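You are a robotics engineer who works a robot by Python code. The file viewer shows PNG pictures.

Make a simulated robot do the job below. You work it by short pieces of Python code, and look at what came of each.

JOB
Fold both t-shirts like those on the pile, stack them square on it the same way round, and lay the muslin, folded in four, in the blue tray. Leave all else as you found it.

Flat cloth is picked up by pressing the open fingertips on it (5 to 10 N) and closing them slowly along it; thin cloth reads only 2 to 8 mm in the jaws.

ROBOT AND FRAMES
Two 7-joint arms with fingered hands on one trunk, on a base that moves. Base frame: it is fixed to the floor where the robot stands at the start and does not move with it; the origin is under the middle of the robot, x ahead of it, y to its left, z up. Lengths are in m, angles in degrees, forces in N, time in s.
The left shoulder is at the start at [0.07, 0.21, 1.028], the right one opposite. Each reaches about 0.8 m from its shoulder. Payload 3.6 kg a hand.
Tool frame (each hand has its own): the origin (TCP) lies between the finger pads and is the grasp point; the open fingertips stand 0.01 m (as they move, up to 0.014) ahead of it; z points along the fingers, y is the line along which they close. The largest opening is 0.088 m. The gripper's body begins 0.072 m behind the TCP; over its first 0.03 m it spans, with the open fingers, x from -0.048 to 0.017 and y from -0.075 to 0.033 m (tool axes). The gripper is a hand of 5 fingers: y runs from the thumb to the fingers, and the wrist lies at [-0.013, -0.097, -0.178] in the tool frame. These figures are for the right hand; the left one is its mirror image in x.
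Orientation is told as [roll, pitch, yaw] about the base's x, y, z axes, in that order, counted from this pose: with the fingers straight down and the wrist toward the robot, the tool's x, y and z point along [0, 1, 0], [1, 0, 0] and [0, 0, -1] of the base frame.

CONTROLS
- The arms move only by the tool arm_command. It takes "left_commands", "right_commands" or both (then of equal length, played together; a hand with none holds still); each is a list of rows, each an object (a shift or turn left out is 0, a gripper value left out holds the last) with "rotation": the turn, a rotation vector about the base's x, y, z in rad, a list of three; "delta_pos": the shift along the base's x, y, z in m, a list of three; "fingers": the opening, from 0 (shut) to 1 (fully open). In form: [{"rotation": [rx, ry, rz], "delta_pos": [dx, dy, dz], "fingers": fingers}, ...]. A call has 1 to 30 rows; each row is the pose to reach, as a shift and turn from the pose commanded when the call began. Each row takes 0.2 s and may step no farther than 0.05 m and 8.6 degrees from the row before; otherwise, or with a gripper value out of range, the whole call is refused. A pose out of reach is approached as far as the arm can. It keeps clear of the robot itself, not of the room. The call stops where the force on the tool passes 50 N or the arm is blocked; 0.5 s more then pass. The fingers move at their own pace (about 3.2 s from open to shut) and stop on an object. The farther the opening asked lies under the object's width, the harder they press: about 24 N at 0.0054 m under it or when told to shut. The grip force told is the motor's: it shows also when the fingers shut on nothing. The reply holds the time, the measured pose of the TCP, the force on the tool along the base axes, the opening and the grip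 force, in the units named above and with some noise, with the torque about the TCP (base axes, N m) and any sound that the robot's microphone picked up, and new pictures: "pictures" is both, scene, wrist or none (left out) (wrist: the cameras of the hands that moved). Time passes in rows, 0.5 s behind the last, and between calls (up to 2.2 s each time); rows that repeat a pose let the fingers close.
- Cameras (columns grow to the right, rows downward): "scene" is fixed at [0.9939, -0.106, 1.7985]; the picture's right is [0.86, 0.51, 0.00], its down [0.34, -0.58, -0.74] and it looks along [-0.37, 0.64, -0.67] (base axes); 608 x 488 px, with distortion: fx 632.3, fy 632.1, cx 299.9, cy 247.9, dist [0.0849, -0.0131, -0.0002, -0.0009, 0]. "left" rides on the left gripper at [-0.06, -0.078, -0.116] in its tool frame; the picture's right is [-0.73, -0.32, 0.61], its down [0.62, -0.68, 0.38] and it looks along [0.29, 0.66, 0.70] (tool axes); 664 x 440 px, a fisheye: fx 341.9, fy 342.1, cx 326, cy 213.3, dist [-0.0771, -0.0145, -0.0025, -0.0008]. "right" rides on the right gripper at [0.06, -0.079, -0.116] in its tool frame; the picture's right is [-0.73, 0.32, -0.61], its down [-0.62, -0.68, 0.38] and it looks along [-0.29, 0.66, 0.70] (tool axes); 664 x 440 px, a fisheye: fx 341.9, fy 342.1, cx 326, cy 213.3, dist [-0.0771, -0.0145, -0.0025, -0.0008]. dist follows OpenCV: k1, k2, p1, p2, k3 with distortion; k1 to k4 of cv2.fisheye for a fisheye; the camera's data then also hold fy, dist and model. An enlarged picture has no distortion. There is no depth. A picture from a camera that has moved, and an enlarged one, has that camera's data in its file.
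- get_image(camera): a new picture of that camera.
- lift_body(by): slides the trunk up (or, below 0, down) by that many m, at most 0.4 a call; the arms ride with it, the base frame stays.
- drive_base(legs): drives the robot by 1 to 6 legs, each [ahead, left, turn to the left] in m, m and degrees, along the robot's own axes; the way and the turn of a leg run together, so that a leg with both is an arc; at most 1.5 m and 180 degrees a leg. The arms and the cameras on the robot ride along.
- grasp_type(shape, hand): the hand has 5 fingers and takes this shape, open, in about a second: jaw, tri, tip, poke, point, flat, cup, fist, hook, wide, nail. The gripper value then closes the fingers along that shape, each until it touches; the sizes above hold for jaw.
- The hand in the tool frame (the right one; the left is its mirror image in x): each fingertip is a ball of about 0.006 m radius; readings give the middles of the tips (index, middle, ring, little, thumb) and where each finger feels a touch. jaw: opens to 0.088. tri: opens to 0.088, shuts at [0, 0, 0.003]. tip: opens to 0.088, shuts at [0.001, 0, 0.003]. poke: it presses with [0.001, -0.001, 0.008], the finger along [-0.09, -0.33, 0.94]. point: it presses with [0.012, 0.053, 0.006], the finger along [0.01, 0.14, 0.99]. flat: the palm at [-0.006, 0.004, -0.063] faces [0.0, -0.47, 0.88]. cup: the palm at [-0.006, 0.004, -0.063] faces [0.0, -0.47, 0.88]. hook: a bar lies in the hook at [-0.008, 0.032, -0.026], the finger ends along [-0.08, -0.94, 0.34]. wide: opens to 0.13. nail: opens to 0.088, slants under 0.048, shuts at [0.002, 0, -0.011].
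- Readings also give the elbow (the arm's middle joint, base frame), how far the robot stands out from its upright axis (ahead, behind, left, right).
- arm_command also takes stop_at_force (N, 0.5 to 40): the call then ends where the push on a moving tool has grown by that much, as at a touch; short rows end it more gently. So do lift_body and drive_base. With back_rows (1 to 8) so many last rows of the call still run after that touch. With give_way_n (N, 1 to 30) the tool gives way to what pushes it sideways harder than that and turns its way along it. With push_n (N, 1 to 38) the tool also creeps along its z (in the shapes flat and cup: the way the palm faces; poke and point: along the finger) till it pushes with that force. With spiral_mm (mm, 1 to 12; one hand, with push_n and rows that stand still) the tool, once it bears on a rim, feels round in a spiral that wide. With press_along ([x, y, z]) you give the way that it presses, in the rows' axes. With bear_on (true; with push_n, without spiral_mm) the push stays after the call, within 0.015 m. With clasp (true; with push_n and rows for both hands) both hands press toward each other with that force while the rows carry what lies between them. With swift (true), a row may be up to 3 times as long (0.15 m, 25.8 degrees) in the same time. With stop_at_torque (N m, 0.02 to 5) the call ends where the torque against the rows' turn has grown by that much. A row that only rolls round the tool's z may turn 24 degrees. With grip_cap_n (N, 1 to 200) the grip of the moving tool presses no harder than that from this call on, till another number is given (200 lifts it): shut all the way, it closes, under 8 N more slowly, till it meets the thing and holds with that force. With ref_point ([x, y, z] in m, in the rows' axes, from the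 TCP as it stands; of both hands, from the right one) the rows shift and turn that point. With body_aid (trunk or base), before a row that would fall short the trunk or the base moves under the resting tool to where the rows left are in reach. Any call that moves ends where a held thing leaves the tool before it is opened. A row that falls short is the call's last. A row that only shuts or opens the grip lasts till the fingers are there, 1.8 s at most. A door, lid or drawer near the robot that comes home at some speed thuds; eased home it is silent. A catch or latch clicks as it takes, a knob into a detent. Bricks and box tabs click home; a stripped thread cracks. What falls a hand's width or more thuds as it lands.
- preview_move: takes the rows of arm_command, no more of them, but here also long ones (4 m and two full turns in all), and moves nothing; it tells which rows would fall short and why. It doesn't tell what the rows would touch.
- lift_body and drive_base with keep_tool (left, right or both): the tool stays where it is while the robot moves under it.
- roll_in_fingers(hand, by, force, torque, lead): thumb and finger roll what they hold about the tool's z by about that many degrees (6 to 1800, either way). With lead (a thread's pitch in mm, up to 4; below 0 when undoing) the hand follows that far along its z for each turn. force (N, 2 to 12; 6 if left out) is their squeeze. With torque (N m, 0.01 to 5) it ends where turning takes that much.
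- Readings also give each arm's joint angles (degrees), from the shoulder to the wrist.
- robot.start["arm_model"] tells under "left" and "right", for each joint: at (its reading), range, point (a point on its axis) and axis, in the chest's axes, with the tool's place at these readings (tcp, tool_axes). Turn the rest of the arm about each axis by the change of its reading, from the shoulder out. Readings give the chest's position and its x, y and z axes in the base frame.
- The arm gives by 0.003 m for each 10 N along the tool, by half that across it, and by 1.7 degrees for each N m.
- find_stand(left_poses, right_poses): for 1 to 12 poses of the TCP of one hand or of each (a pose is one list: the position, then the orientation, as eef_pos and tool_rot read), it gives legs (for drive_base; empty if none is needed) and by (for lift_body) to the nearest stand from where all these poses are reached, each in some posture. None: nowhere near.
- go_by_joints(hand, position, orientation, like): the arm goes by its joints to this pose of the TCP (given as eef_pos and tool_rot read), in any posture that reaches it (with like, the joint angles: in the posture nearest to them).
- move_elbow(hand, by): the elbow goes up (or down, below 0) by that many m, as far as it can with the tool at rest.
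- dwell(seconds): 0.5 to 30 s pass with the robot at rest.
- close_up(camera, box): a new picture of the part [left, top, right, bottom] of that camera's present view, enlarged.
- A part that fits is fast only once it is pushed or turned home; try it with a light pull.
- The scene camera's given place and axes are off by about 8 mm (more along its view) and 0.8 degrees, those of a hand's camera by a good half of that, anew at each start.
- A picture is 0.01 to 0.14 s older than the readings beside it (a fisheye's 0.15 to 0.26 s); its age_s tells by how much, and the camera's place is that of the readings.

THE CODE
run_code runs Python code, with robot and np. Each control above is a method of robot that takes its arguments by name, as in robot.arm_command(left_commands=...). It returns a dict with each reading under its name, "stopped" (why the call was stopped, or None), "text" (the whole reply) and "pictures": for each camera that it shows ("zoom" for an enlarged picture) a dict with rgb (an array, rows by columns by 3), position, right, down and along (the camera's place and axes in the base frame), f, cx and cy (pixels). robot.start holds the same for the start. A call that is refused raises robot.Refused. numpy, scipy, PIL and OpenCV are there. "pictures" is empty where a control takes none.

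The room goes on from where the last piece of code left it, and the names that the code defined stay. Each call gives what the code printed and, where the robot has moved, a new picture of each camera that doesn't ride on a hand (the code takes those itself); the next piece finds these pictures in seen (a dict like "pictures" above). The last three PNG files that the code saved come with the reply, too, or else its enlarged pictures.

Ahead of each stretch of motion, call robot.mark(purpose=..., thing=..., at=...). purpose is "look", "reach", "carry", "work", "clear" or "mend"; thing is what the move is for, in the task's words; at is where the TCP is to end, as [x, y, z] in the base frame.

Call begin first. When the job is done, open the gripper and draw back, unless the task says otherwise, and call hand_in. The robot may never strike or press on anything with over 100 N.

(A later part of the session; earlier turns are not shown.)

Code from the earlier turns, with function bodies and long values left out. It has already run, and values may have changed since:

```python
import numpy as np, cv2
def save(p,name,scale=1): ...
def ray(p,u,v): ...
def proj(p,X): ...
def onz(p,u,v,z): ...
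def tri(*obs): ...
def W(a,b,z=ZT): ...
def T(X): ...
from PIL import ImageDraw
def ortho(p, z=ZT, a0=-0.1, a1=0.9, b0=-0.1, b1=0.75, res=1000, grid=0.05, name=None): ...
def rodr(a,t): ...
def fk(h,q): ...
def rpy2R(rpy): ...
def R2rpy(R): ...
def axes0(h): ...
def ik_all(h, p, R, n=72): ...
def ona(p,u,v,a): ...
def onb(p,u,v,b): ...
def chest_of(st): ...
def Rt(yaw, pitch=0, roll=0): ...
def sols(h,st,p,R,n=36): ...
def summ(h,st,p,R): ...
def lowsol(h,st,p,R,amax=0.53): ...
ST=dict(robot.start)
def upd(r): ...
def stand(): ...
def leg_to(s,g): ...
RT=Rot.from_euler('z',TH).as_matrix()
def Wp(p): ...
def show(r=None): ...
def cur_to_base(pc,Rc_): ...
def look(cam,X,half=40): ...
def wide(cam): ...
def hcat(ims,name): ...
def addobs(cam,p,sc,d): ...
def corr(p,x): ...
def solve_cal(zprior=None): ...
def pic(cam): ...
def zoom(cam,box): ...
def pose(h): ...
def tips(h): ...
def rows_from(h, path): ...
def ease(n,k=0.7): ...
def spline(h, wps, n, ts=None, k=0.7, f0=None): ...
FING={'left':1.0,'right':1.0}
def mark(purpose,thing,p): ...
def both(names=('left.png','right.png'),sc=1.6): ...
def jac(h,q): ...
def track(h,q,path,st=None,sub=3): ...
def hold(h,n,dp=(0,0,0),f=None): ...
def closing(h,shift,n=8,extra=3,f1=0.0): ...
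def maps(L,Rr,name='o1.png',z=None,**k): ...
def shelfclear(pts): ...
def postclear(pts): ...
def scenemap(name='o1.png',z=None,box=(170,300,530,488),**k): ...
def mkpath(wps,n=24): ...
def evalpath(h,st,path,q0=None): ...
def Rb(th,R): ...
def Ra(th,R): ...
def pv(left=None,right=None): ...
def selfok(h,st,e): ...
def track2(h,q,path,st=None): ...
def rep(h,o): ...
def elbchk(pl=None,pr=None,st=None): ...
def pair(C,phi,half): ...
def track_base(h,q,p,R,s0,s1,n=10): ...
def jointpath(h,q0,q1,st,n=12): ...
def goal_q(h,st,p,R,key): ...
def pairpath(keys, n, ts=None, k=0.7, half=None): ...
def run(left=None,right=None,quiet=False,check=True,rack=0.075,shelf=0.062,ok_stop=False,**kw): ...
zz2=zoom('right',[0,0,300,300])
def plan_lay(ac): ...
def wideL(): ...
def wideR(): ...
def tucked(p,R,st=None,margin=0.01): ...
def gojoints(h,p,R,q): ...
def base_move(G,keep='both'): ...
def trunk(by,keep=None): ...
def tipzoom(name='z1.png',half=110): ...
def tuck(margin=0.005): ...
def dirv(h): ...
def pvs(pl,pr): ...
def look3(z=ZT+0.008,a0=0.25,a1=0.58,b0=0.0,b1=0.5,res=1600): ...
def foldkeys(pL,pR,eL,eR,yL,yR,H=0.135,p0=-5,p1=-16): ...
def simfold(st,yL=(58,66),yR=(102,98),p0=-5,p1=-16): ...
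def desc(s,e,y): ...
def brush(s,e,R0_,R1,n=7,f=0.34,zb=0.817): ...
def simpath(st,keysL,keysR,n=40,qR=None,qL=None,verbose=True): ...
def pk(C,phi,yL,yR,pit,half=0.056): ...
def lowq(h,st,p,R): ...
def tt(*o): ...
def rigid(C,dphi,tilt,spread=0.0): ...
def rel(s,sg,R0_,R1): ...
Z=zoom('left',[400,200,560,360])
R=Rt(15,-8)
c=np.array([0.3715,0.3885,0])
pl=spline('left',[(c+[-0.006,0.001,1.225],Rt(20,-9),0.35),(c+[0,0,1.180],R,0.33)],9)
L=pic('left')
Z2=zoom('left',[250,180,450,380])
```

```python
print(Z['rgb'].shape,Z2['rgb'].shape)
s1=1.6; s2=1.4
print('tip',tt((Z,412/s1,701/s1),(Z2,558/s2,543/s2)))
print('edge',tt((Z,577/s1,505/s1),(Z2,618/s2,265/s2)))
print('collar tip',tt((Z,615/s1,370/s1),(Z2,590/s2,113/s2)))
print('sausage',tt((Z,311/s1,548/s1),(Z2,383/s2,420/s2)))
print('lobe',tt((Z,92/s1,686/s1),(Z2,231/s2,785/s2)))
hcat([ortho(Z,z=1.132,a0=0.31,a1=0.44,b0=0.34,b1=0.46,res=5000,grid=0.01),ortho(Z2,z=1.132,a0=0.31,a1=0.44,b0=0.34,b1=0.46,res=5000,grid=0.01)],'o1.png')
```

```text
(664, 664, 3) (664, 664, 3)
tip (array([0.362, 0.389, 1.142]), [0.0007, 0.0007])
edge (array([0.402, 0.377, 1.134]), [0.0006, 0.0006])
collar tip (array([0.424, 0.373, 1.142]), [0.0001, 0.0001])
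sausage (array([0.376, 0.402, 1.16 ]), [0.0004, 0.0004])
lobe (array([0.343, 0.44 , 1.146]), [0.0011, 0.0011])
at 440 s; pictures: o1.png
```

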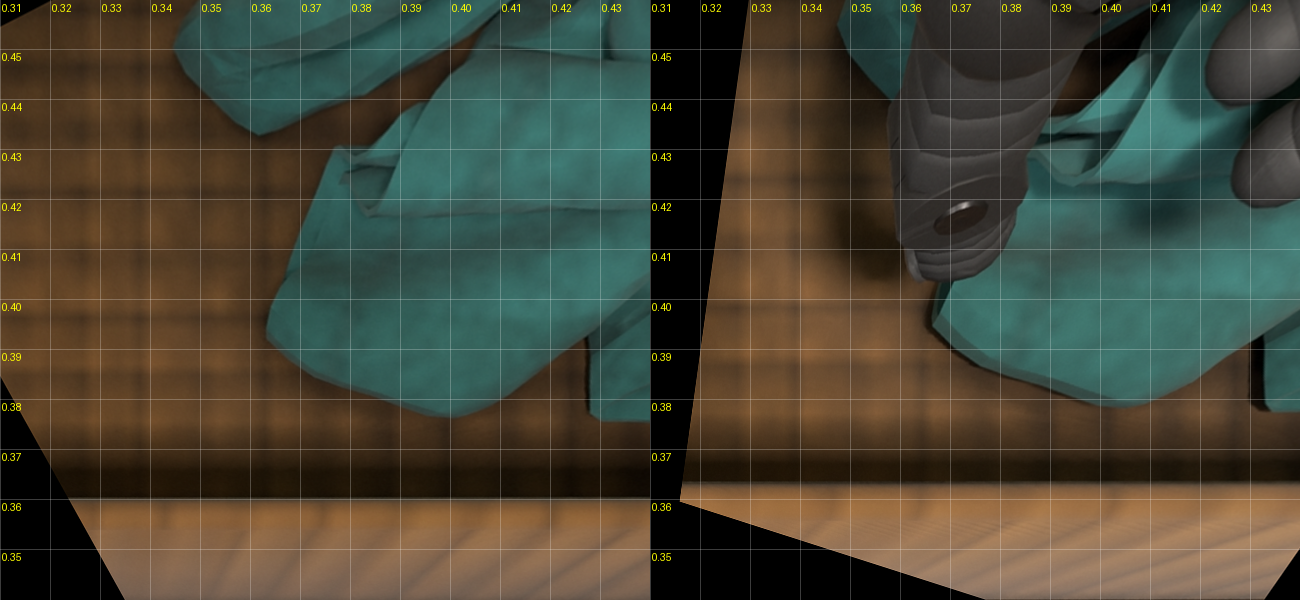

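```python
R=Rt(11,-7); c=np.array([0.3715,0.3890,0])
pl=spline('left',[(c+[0,-0.007,1.168],R,None),(c+[0,-0.006,1.156],R,None),(c+[0,-0.001,1.152],R,None)],5)
run(left=pl,quiet=True)
mark('work','teal t-shirt (pinch the sleeve tip)',c+[0.008,0.002,1.142])
run(left=hold('left',4,(0,0,-0.006)),push_n=4)
run(left=closing('left',0.008*dirv('left'),n=8),push_n=4)
L=pic('left'); save(L,'l.png',1.6); Z3=zoom('left',[250,180,450,380]); save(Z3,'z.png',1.4); print(np.round(tips('left'),3))
```

```text
stopped: None t 442.5
left [0.3713 0.3875 1.1483] [ 0.2 -7.  10.9] F [0.  0.4 4.9] w 0.0274 g 0.0 elb [0.07 0.15 1.34] q [ 79   1 -85  43 109 -51 -47]
right [0.2515 0.1932 0.9197] [ -0.   -7.9 112.1] F [ 0.9 -0.7 -0.1] w 0.0253 g 0.0 elb [ 0.51 -0.13  1.1 ] q [  4  13 -45 100  -7 -52  28]
stand [ 0.244 -0.231 87.7    1.396] out [0.68, 0.27, 0.27, 0.33]
stopped: stopped in row 11 (left hand): the held thing left the tool; the commanded pose is now the measured one t 446.5
left [0.3799 0.39   1.1468] [ 0.2 -7.1 10.8] F [ 0.5 -0.2  4.2] w 0.0 g 1.5 elb [0.09 0.14 1.34] q [ 79  -2 -84  38 110 -52 -49]
right [0.2516 0.193  0.9198] [ -0.   -7.9 112.1] F [ 0.3 -1.1  0. ] w 0.0253 g 0.0 elb [ 0.51 -0.13  1.1 ] q [  4  13 -45 100  -7 -52  28]
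stand [ 0.244 -0.231 87.7    1.396] out [0.68, 0.27, 0.27, 0.33]
Traceback (most recent call last):
  File "code181", line 6, in <module>
    run(left=closing('left',0.008*dirv('left'),n=8),push_n=4)
    ~~~^^^^^^^^^^^^^^^^^^^^^^^^^^^^^^^^^^^^^^^^^^^^^^^^^^^^^^
  File "code62", line 27, in run
    if r.get('stopped') and not ok_stop: raise RuntimeError('stopped')
                                         ^^^^^^^^^^^^^^^^^^^^^^^^^^^^^
RuntimeError: stopped
at 447 s; pictures: scene
```

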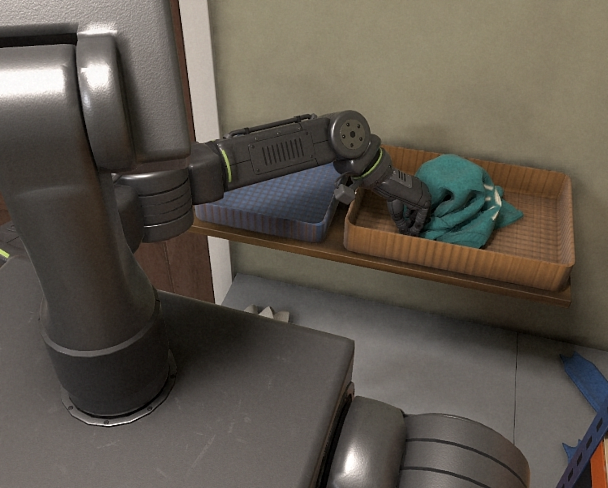

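```python
FING['left']=0.0
L=pic('left'); save(L,'l.png',1.6); Z3=zoom('left',[250,180,450,380]); save(Z3,'z.png',1.4); print(np.round(tips('left'),3))
zs=zoom('scene',[360,170,480,260]); save(zs,'s.png',1.4)
print({k:v for k,v in ST.items() if k.startswith('left') })
```

```text
[[0.386 0.384 1.143]
 [0.382 0.4   1.143]
 [0.375 0.412 1.147]
 [0.372 0.425 1.157]
 [0.38  0.39  1.145]]
{'left_eef_pos': [0.7601, 0.6275, 1.1468], 'left_tool_rot': [0.2, -7.1, 26.3], 'left_force': [0.5, -0.1, 4.2], 'left_wrist_torque': [0.11, -0.07, 0.01], 'left_grip_width': 0.0, 'left_finger_force': 1.5, 'left_shape': 'jaw', 'left_fingertips': [[-0.0068, 0.0044, 0.0042], [0.009, 0.0034, 0.0041], [0.0227, -0.0007, -0.0001], [0.0356, 0.0, -0.0099], [0.0004, -0.0005, 0.0018]], 'left_joint angles': [79.0, -2.1, -83.7, 38.3, 109.5, -52.0, -49.1], 'left_elbow': [0.543, 0.312, 1.341], "left joints allow a turn about the tool's z of": [10.0, -110.0], 'left_mean force': [-0.31, 0.8, 3.49], 'left_touch': [None, None, None, None, [-0.0035, -0.0238, 0.0095]]}
at 447 s; pictures: l.png, z.png, s.png
```

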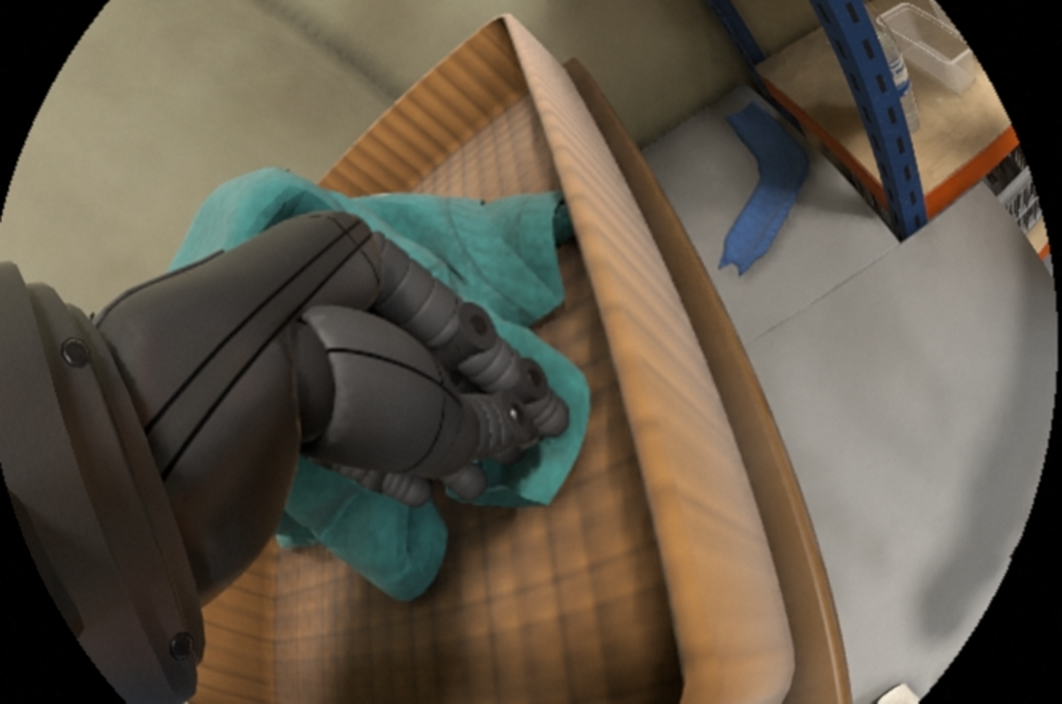

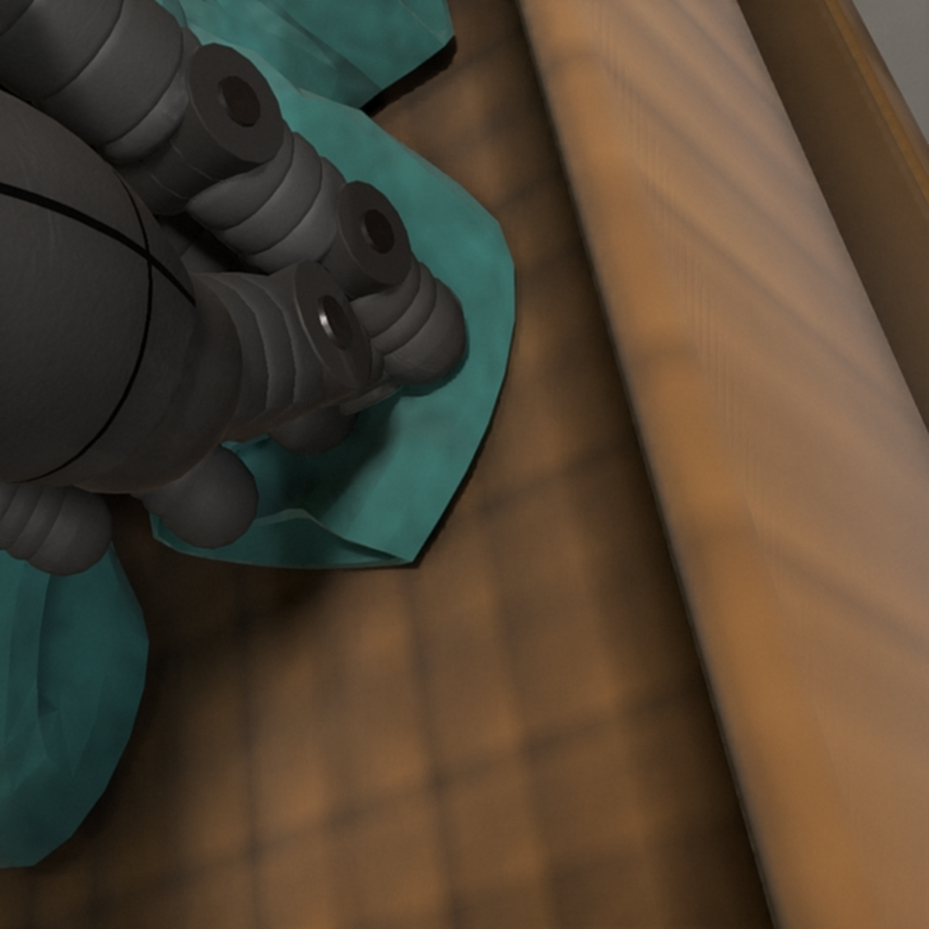

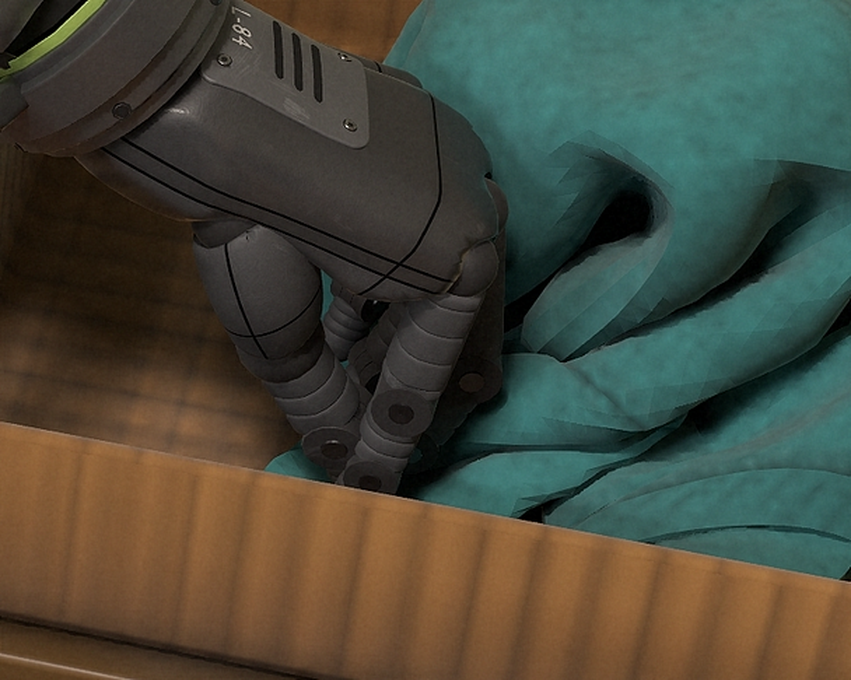

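```python
c=np.array([0.3915,0.3925,0]); R=Rt(9,-2)
mark('mend','teal t-shirt (pinch the sleeve again)',c+[0,0,1.146])
p0=pose('left')[0]
pl=spline('left',[(p0+[0.002,-0.002,0.012],Rt(11,-6),0.08),(c+[-0.003,-0.005,1.166],Rt(10,-3),0.34),(c+[0,-0.003,1.162],R,0.4),(c+[0,0,1.154],R,0.4)],10,ts=[0.2,0.6,0.8,1.0])
run(left=pl,quiet=True,ok_stop=True)
run(left=hold('left',4,(0,0,-0.004)),push_n=7)
print(np.round(tips('left'),3), ST['left_touch'])
L=pic('left'); Z3=zoom('left',[250,180,450,380]); save(Z3,'z.png',1.4)
```

```text
stopped: None t 450.7
left [0.3923 0.3927 1.1473] [ 0.2 -2.5  9.3] F [0.3 1.2 8.7] w 0.0355 g 0.0 elb [0.16 0.13 1.36] q [ 80 -16 -77  14 105 -61 -59]
right [0.2519 0.193  0.9197] [ -0.   -7.9 112.1] F [ 0.3 -1.  -0.5] w 0.0253 g 0.0 elb [ 0.51 -0.13  1.1 ] q [  4  13 -45 100  -7 -52  28]
stand [ 0.244 -0.231 87.7    1.397] out [0.68, 0.27, 0.28, 0.33]
[[0.416 0.391 1.146]
 [0.413 0.405 1.145]
 [0.412 0.419 1.149]
 [0.411 0.431 1.158]
 [0.368 0.388 1.144]] [None, None, None, None, [-0.0035, -0.0238, 0.0095]]
at 451 s; pictures: scene, z.png
```

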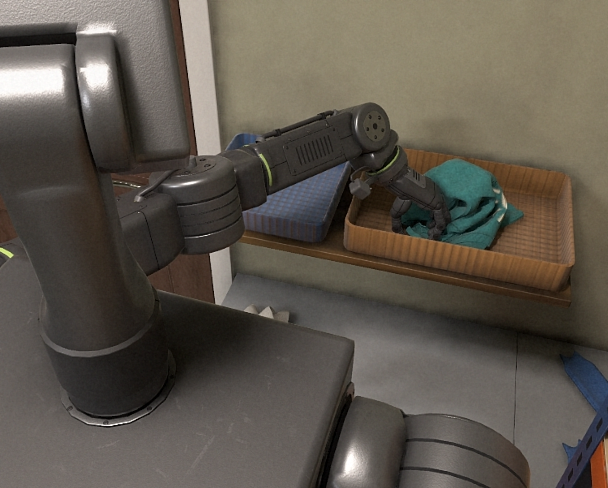

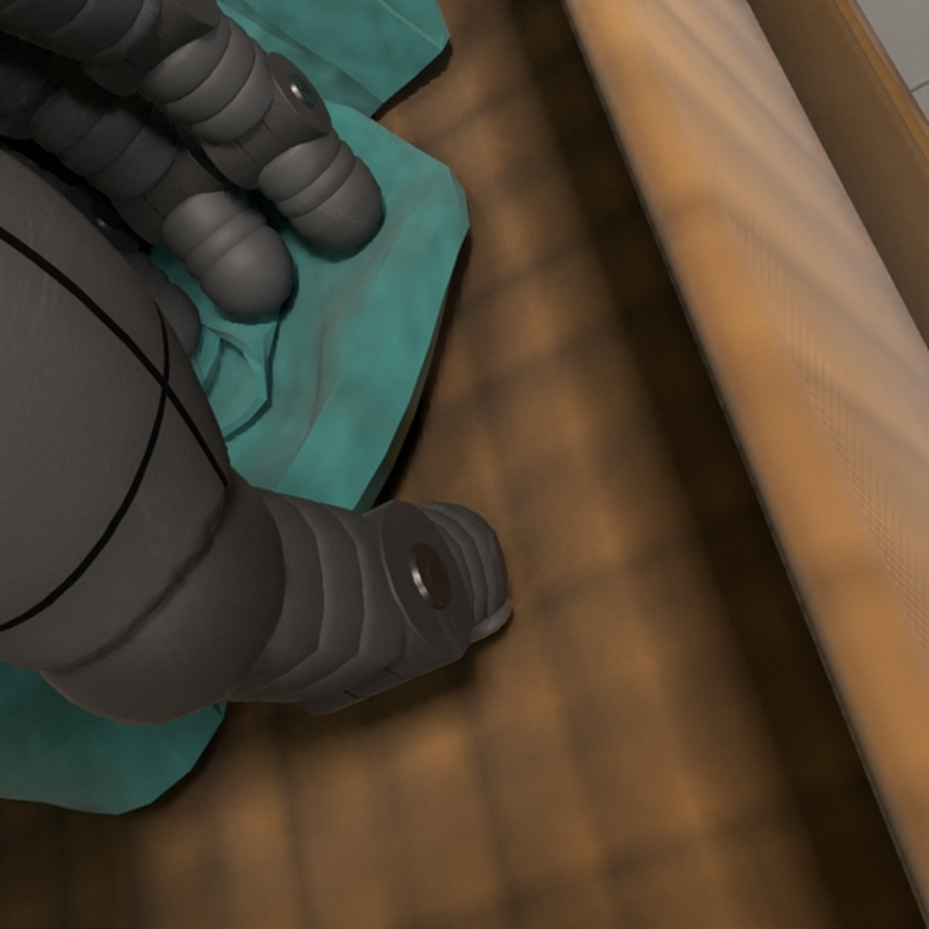

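```python
im=ortho(Z3,z=1.138,a0=0.33,a1=0.47,b0=0.34,b1=0.46,res=5000,grid=0.01)
d=ImageDraw.Draw(im)
for t in tips('left'):
    x=(t[0]-0.33)*5000;y=(0.46-t[1])*5000; d.ellipse([x-30,y-30,x+30,y+30],outline=(255,0,0))
zs=zoom('scene',[380,180,470,250]); 
im.save('o1.png'); save(zs,'s.png',1.4)
L=pic('left'); save(L,'l.png',1.6)
```

```text
at 451 s; pictures: o1.png, s.png, l.png
```

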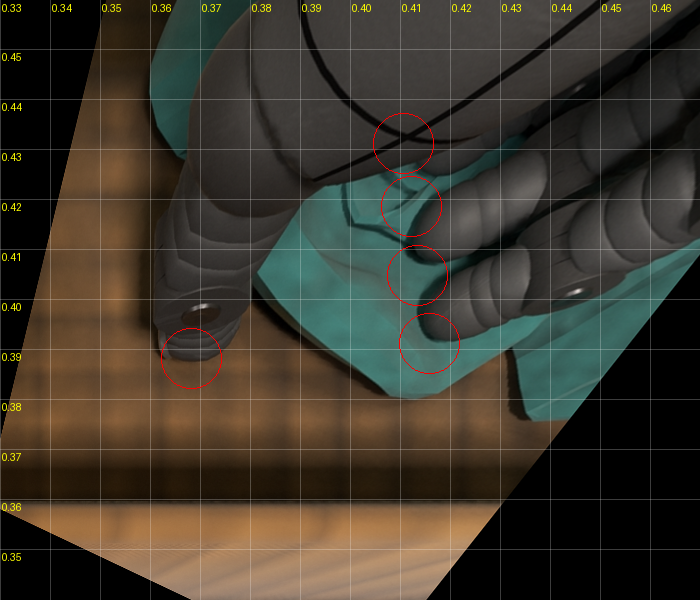

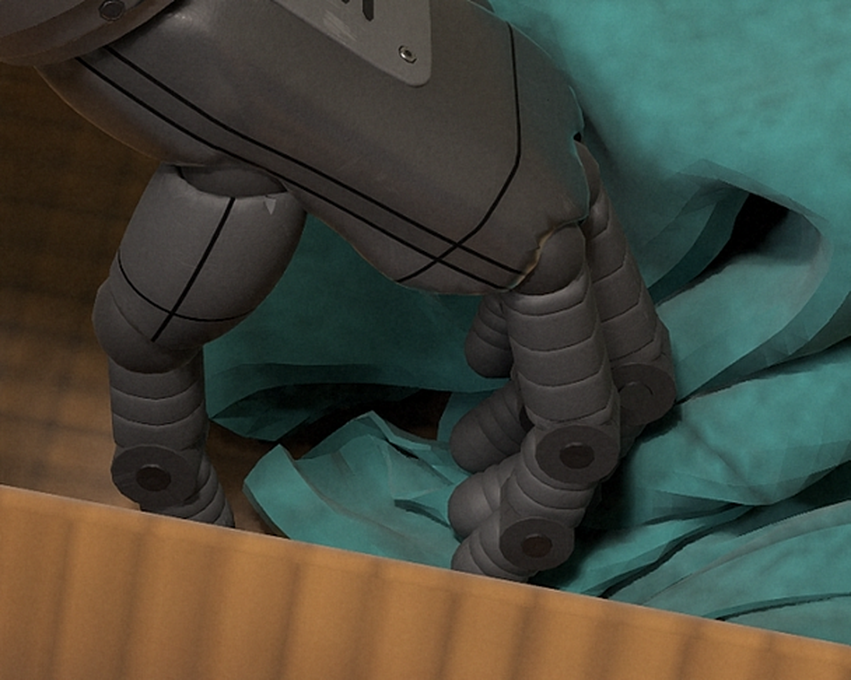

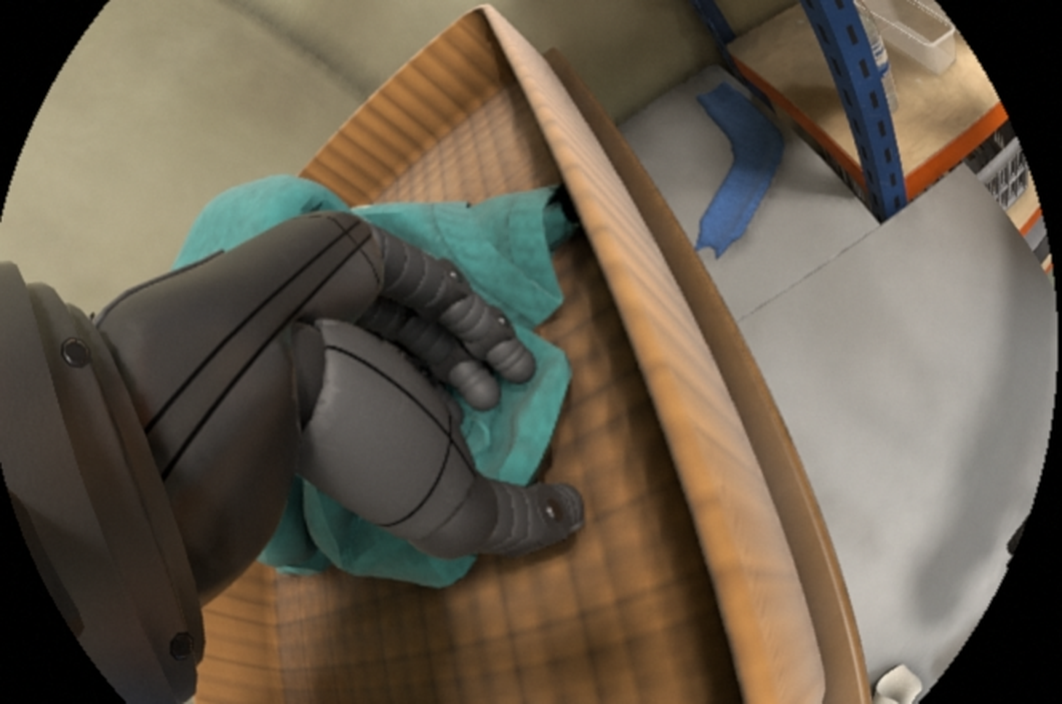

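```python
p0,R0_=pose('left'); d=dirv('left')
mark('work','teal t-shirt (pinch the sleeve tip)',p0+d*0.009)
pl=[]
n=9
for i in range(1,n+1):
    t=i/n; pl.append((p0+d*0.009*t+np.array([0,0.003*min(1,2*t),0]),Rt(9,-2.5-11.5*t),0.4*(1-t)))
pl+=[pl[-1]]*3
print(pvs(pl,None))
run(left=pl,push_n=6,ok_stop=True)
print(np.round(tips('left'),3), ST['left_touch'])
L=pic('left'); Z3=zoom('left',[250,180,450,380]); save(Z3,'z.png',1.4); zs=zoom('scene',[380,180,470,250]); save(zs,'s.png',1.4)
```

```text
every row is in reach
stopped: None t 453.7
left [0.401  0.3955 1.1456] [  0.3 -13.6   8.5] F [ 0.4 -0.2  6.6] w 0.0061 g 24.1 elb [0.12 0.13 1.33] q [ 75  -8 -71  27 108 -54 -62]
right [0.2517 0.1929 0.9198] [ -0.   -7.9 112.1] F [-0.  -0.8 -0.1] w 0.0253 g 0.0 elb [ 0.51 -0.13  1.1 ] q [  4  13 -45 100  -7 -52  28]
stand [ 0.244 -0.231 87.7    1.397] out [0.69, 0.27, 0.27, 0.33]
[[0.413 0.395 1.146]
 [0.406 0.405 1.145]
 [0.403 0.42  1.145]
 [0.399 0.432 1.157]
 [0.402 0.393 1.148]] [None, None, None, None, [-0.0035, -0.0238, 0.0095]]
at 454 s; pictures: scene, z.png, s.png
```

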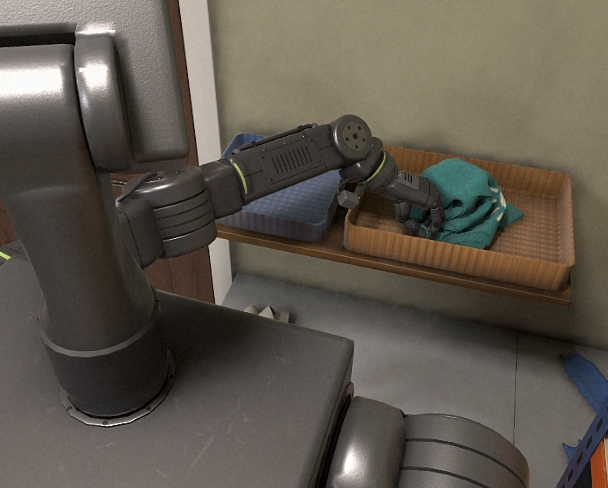

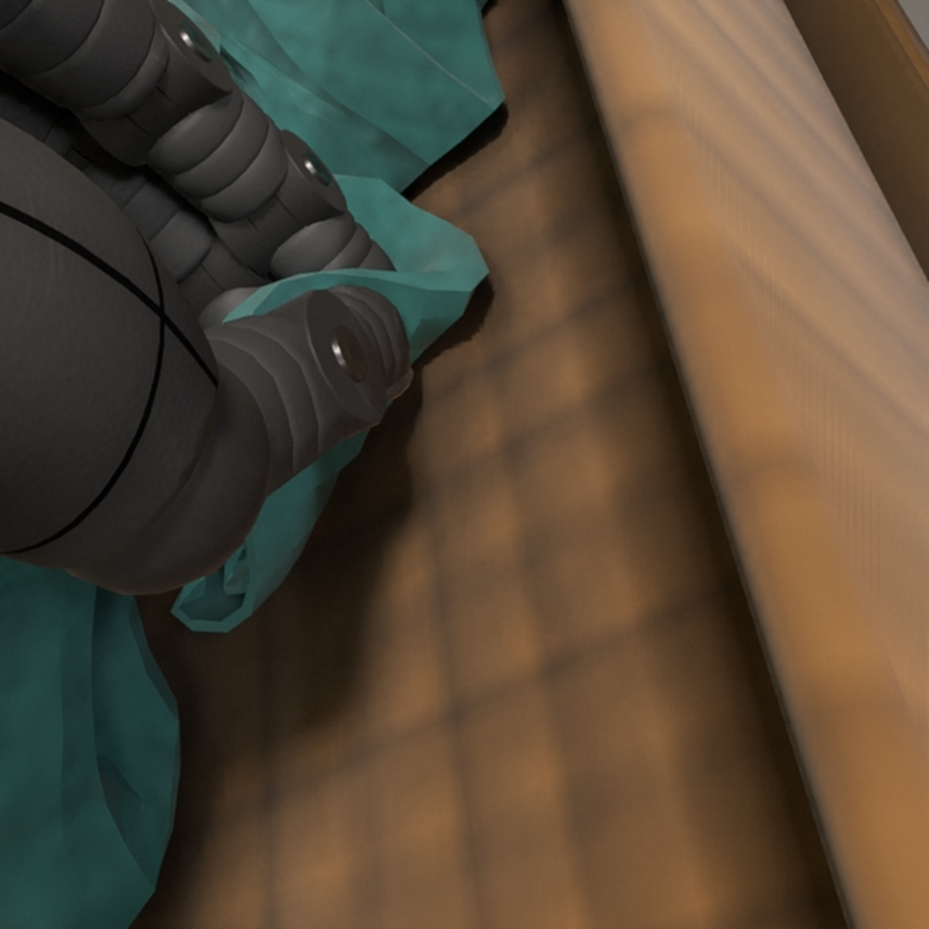

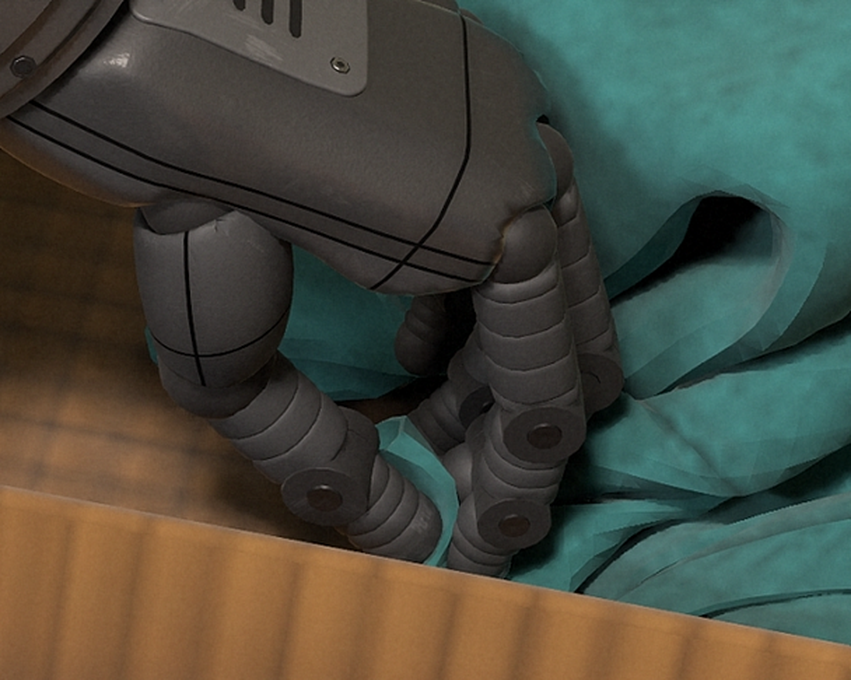

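```python
wp=[((0.405,0.402,1.25),Rt(20,-16),None),((0.412,0.415,1.45),Rt(42,-30),None),((0.40,0.40,1.62),Rt(58,-42),None),((0.385,0.36,1.67),Rt(62,-45),None)]
pl=spline('left',wp,22)
o=track2('left',ST['left_joint angles'],pl); rep('left',o); print(pvs(pl,None))
for x in o[::3]: print(np.round(x[0]).astype(int),np.round(x[1][3],2))
```

```text
left shelf 0.090 rack 0.363 q6 -53 q4 30..64 flags [] end [128   5 -82  64  65 -53  50] [0.05 0.09 1.59]
every row is in reach
[ 76  -6 -72  30 107 -53 -59] [0.11 0.14 1.33]
[ 80  -1 -75  44 103 -49 -41] [0.08 0.15 1.35]
[ 87   4 -78  54  97 -44 -21] [0.06 0.15 1.39]
[ 97   6 -80  60  89 -40   2] [0.05 0.15 1.44]
[107   6 -82  61  79 -40  23] [0.05 0.14 1.49]
[116   4 -82  59  71 -44  36] [0.06 0.12 1.54]
[123   3 -82  57  67 -48  43] [0.06 0.1  1.57]
[128   5 -82  64  65 -53  50] [0.05 0.09 1.59]
at 454 s; pictures: scene
```

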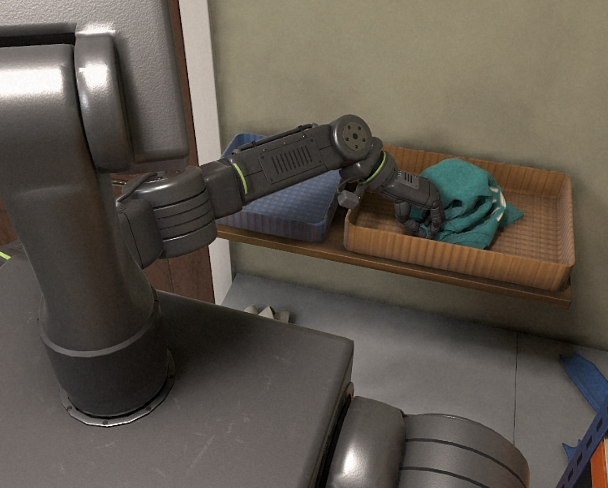

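```python
L,Rr=both(names=('l.png','r.png')); S=pic('scene')
for X in [(0.40,0.40,1.5),(0.40,0.40,1.7),(0.40,0.57,1.5),(0.40,0.57,1.7),(0.40,0.57,1.85),(0.3,0.25,1.85)]:
    print(X,[np.round(proj(p,Wp(X))) for p in (L,Rr,S)], [ (k,np.round(proj(p,Wp(X)))) for k,p in robot.start['pictures'].items() if k!='scene'])
cands=[k for k,v in globals().items() if isinstance(v,dict) and 'rgb' in v and 'position' in v]
for k in cands:
    p=globals()[k]
    try:
        uv=proj(p,Wp((0.40,0.5,1.7))); d=(Wp((0.40,0.5,1.7))-np.array(p['position']))@np.array(p['along'])
        if d>0 and 0<uv[0]<p['rgb'].shape[1] and 0<uv[1]<p['rgb'].shape[0]: print(k,uv)
    except Exception as e: pass
```

```text
(0.4, 0.4, 1.5) [array([-10000., -10000.]), array([-10000., -10000.]), array([465.,  10.])] [('right', array([-10000., -10000.])), ('left', array([ 7., 38.]))]
(0.4, 0.4, 1.7) [array([-10000., -10000.]), array([-10000., -10000.]), array([ 508., -204.])] [('right', array([-10000., -10000.])), ('left', array([-10000., -10000.]))]
(0.4, 0.57, 1.5) [array([-10000., -10000.]), array([666.,  80.]), array([476., -39.])] [('right', array([-10000., -10000.])), ('left', array([-25., 113.]))]
(0.4, 0.57, 1.7) [array([-10000., -10000.]), array([-10000., -10000.]), array([ 516., -229.])] [('right', array([-10000., -10000.])), ('left', array([-10000., -10000.]))]
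(0.4, 0.57, 1.85) [array([-10000., -10000.]), array([-10000., -10000.]), array([ 559., -437.])] [('right', array([-10000., -10000.])), ('left', array([-10000., -10000.]))]
(0.3, 0.25, 1.85) [array([-10000., -10000.]), array([-10000., -10000.]), array([ 400., -473.])] [('right', array([-10000., -10000.])), ('left', array([-10000., -10000.]))]
zz2 [641.31485046 102.56321607]
at 454 s; pictures: l.png, r.png
```

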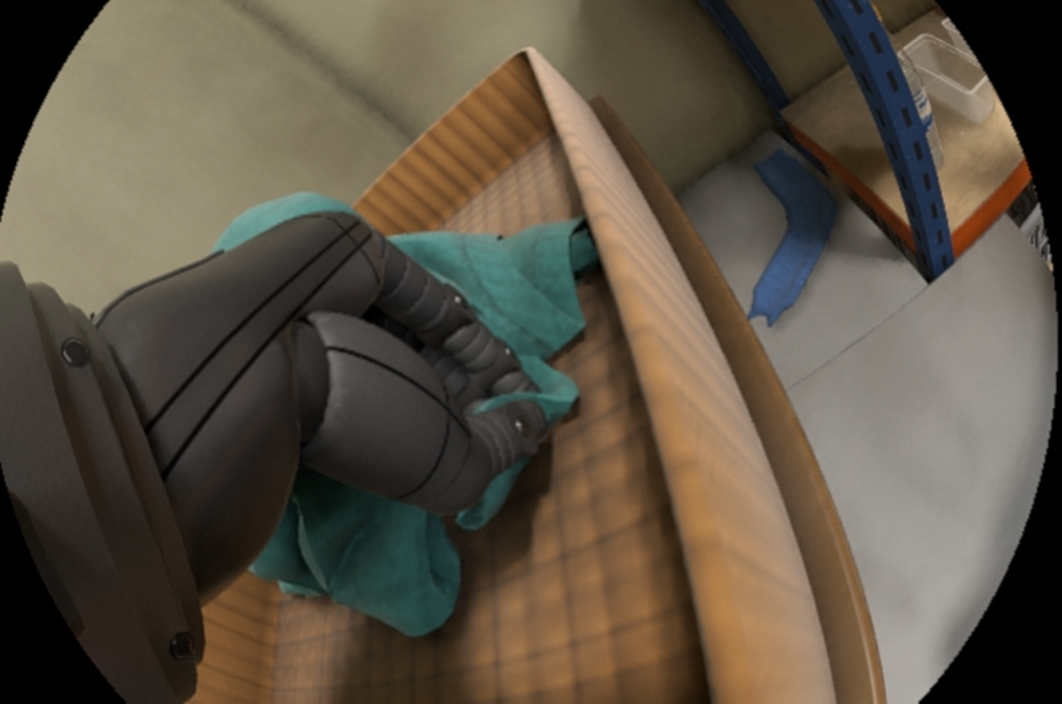

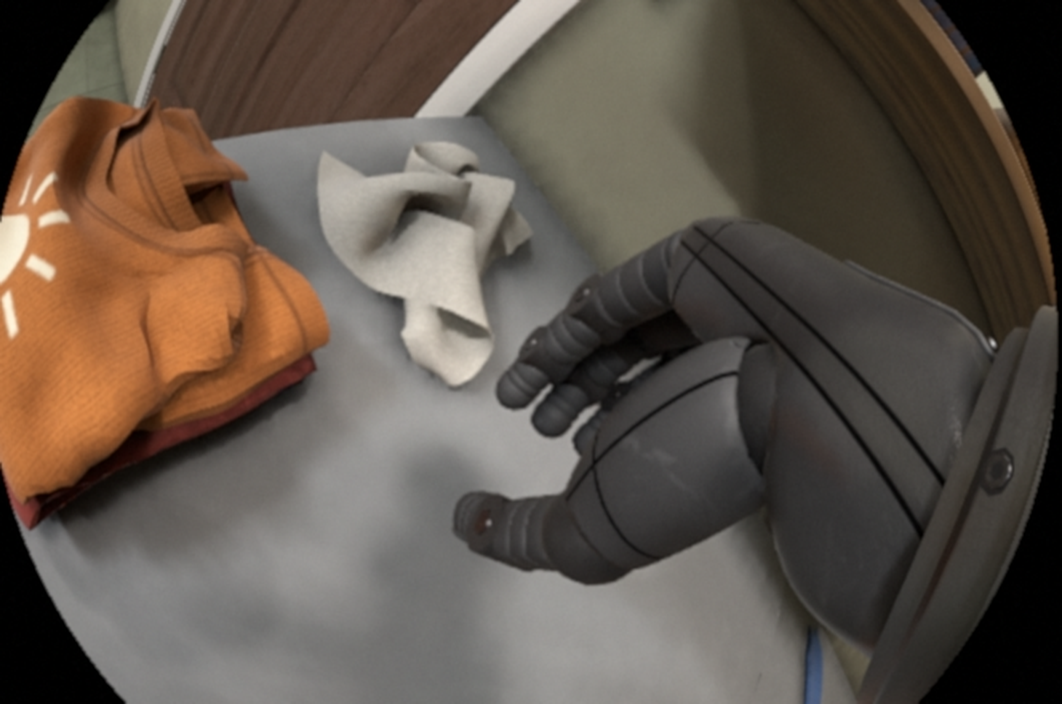

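```python
save(zz2,'z.png',1.2); print(T(zz2['position']), RT.T@np.array(zz2['along']))
save(robot.start['pictures']['left'],'l.png',1.6)
p=robot.start['pictures']['left']; print(T(p['position']), RT.T@np.array(p['along']))
```

```text
[2.8320e-01 9.0000e-04 1.1127e+00] [ 0.04200869  0.94713776 -0.31832746]
[-0.1449  0.2773  1.0566] [ 0.70965202  0.10268848 -0.697     ]
at 454 s; pictures: z.png, l.png
```

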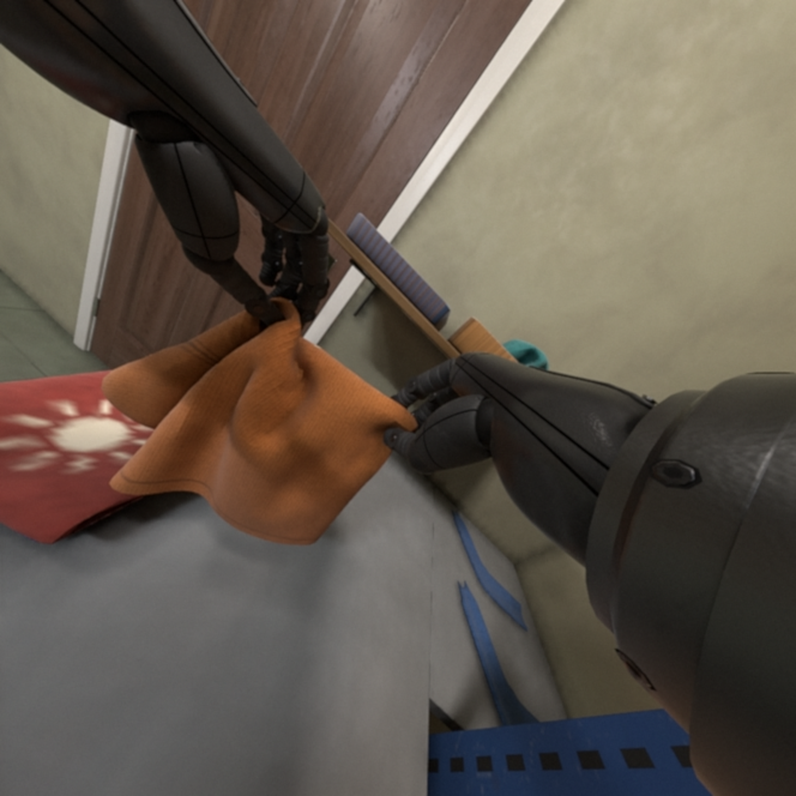

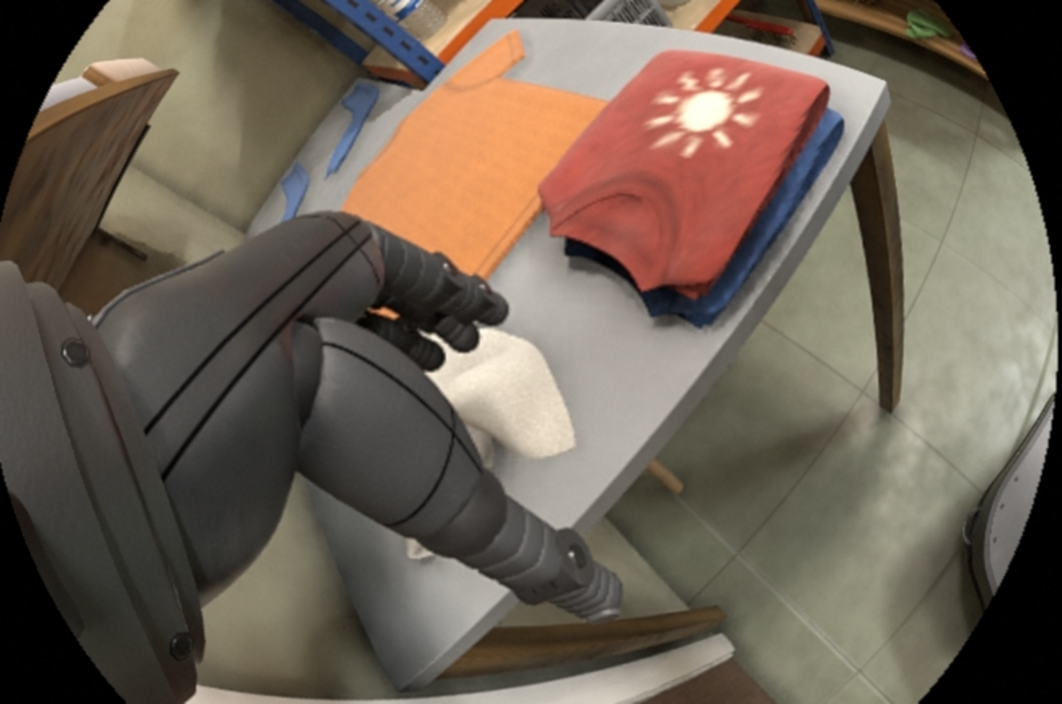

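```python
mark('carry','teal t-shirt (out of the brown tray)',(0.385,0.36,1.67))
run(left=pl)
L=pic('left'); save(L,'l.png',1.6); S=pic('scene'); save(S,'s.png',1.6)
```

```text
stopped: None t 458.6
left [0.3838 0.36   1.6671] [ -0.7 -44.9  62.6] F [-0.7  2.  -3.6] w 0.001 g 23.5 elb [0.04 0.08 1.59] q [129   6 -84  65  65 -52  52]
right [0.2517 0.1933 0.9196] [ -0.   -7.9 112.1] F [ 1.  -0.4 -0.3] w 0.0253 g 0.0 elb [ 0.51 -0.13  1.1 ] q [  4  13 -45 100  -7 -52  28]
stand [ 0.244 -0.231 87.7    1.397] out [0.62, 0.27, 0.28, 0.33]
at 459 s; pictures: scene, l.png, s.png
```

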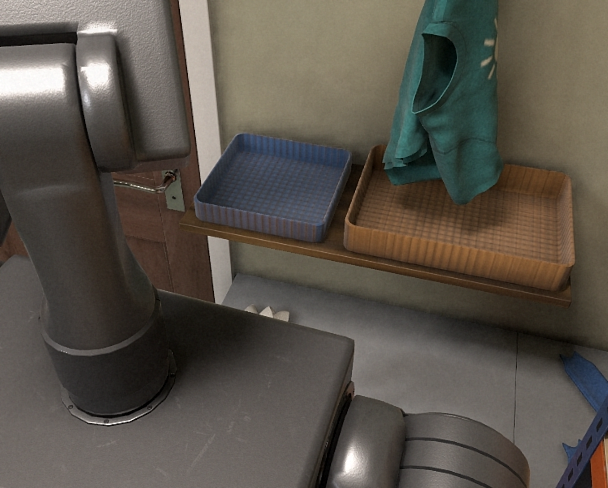

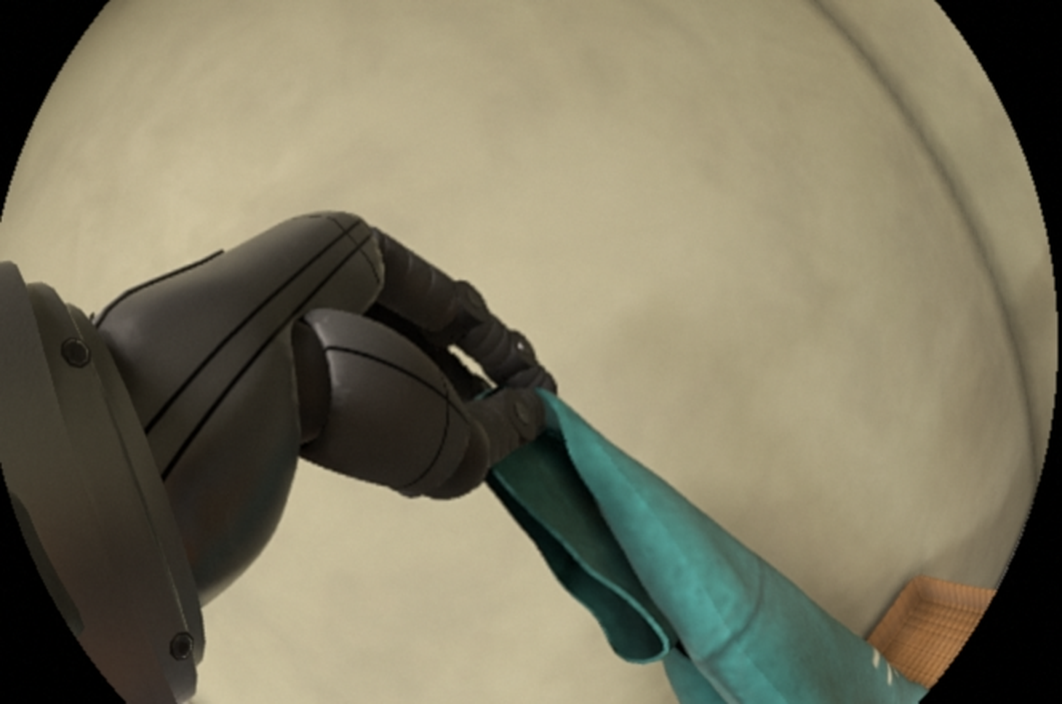

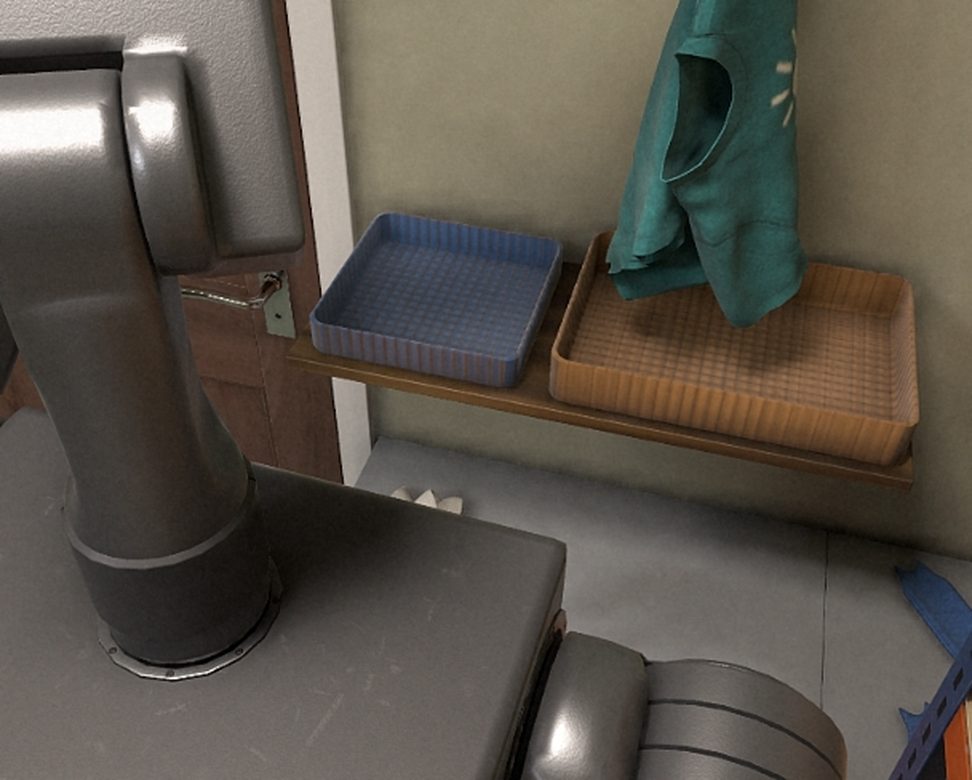

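```python
zs1=zoom('scene',[330,0,550,220]); save(zs1,'s.png',1.6)
zl1=zoom('left',[270,190,450,370]); save(zl1,'z.png',1.2)
print(np.round(T(zs1['position']),3),np.round(tips('left'),3))
Rr=pic('right'); print(proj(Rr,Wp((0.39,0.36,1.4))))
```

```text
[ 0.41  -0.382  1.801] [[0.396 0.367 1.671]
 [0.378 0.368 1.669]
 [0.364 0.371 1.668]
 [0.349 0.373 1.676]
 [0.387 0.36  1.672]]
[-10000. -10000.]
at 462 s; pictures: s.png, z.png
```

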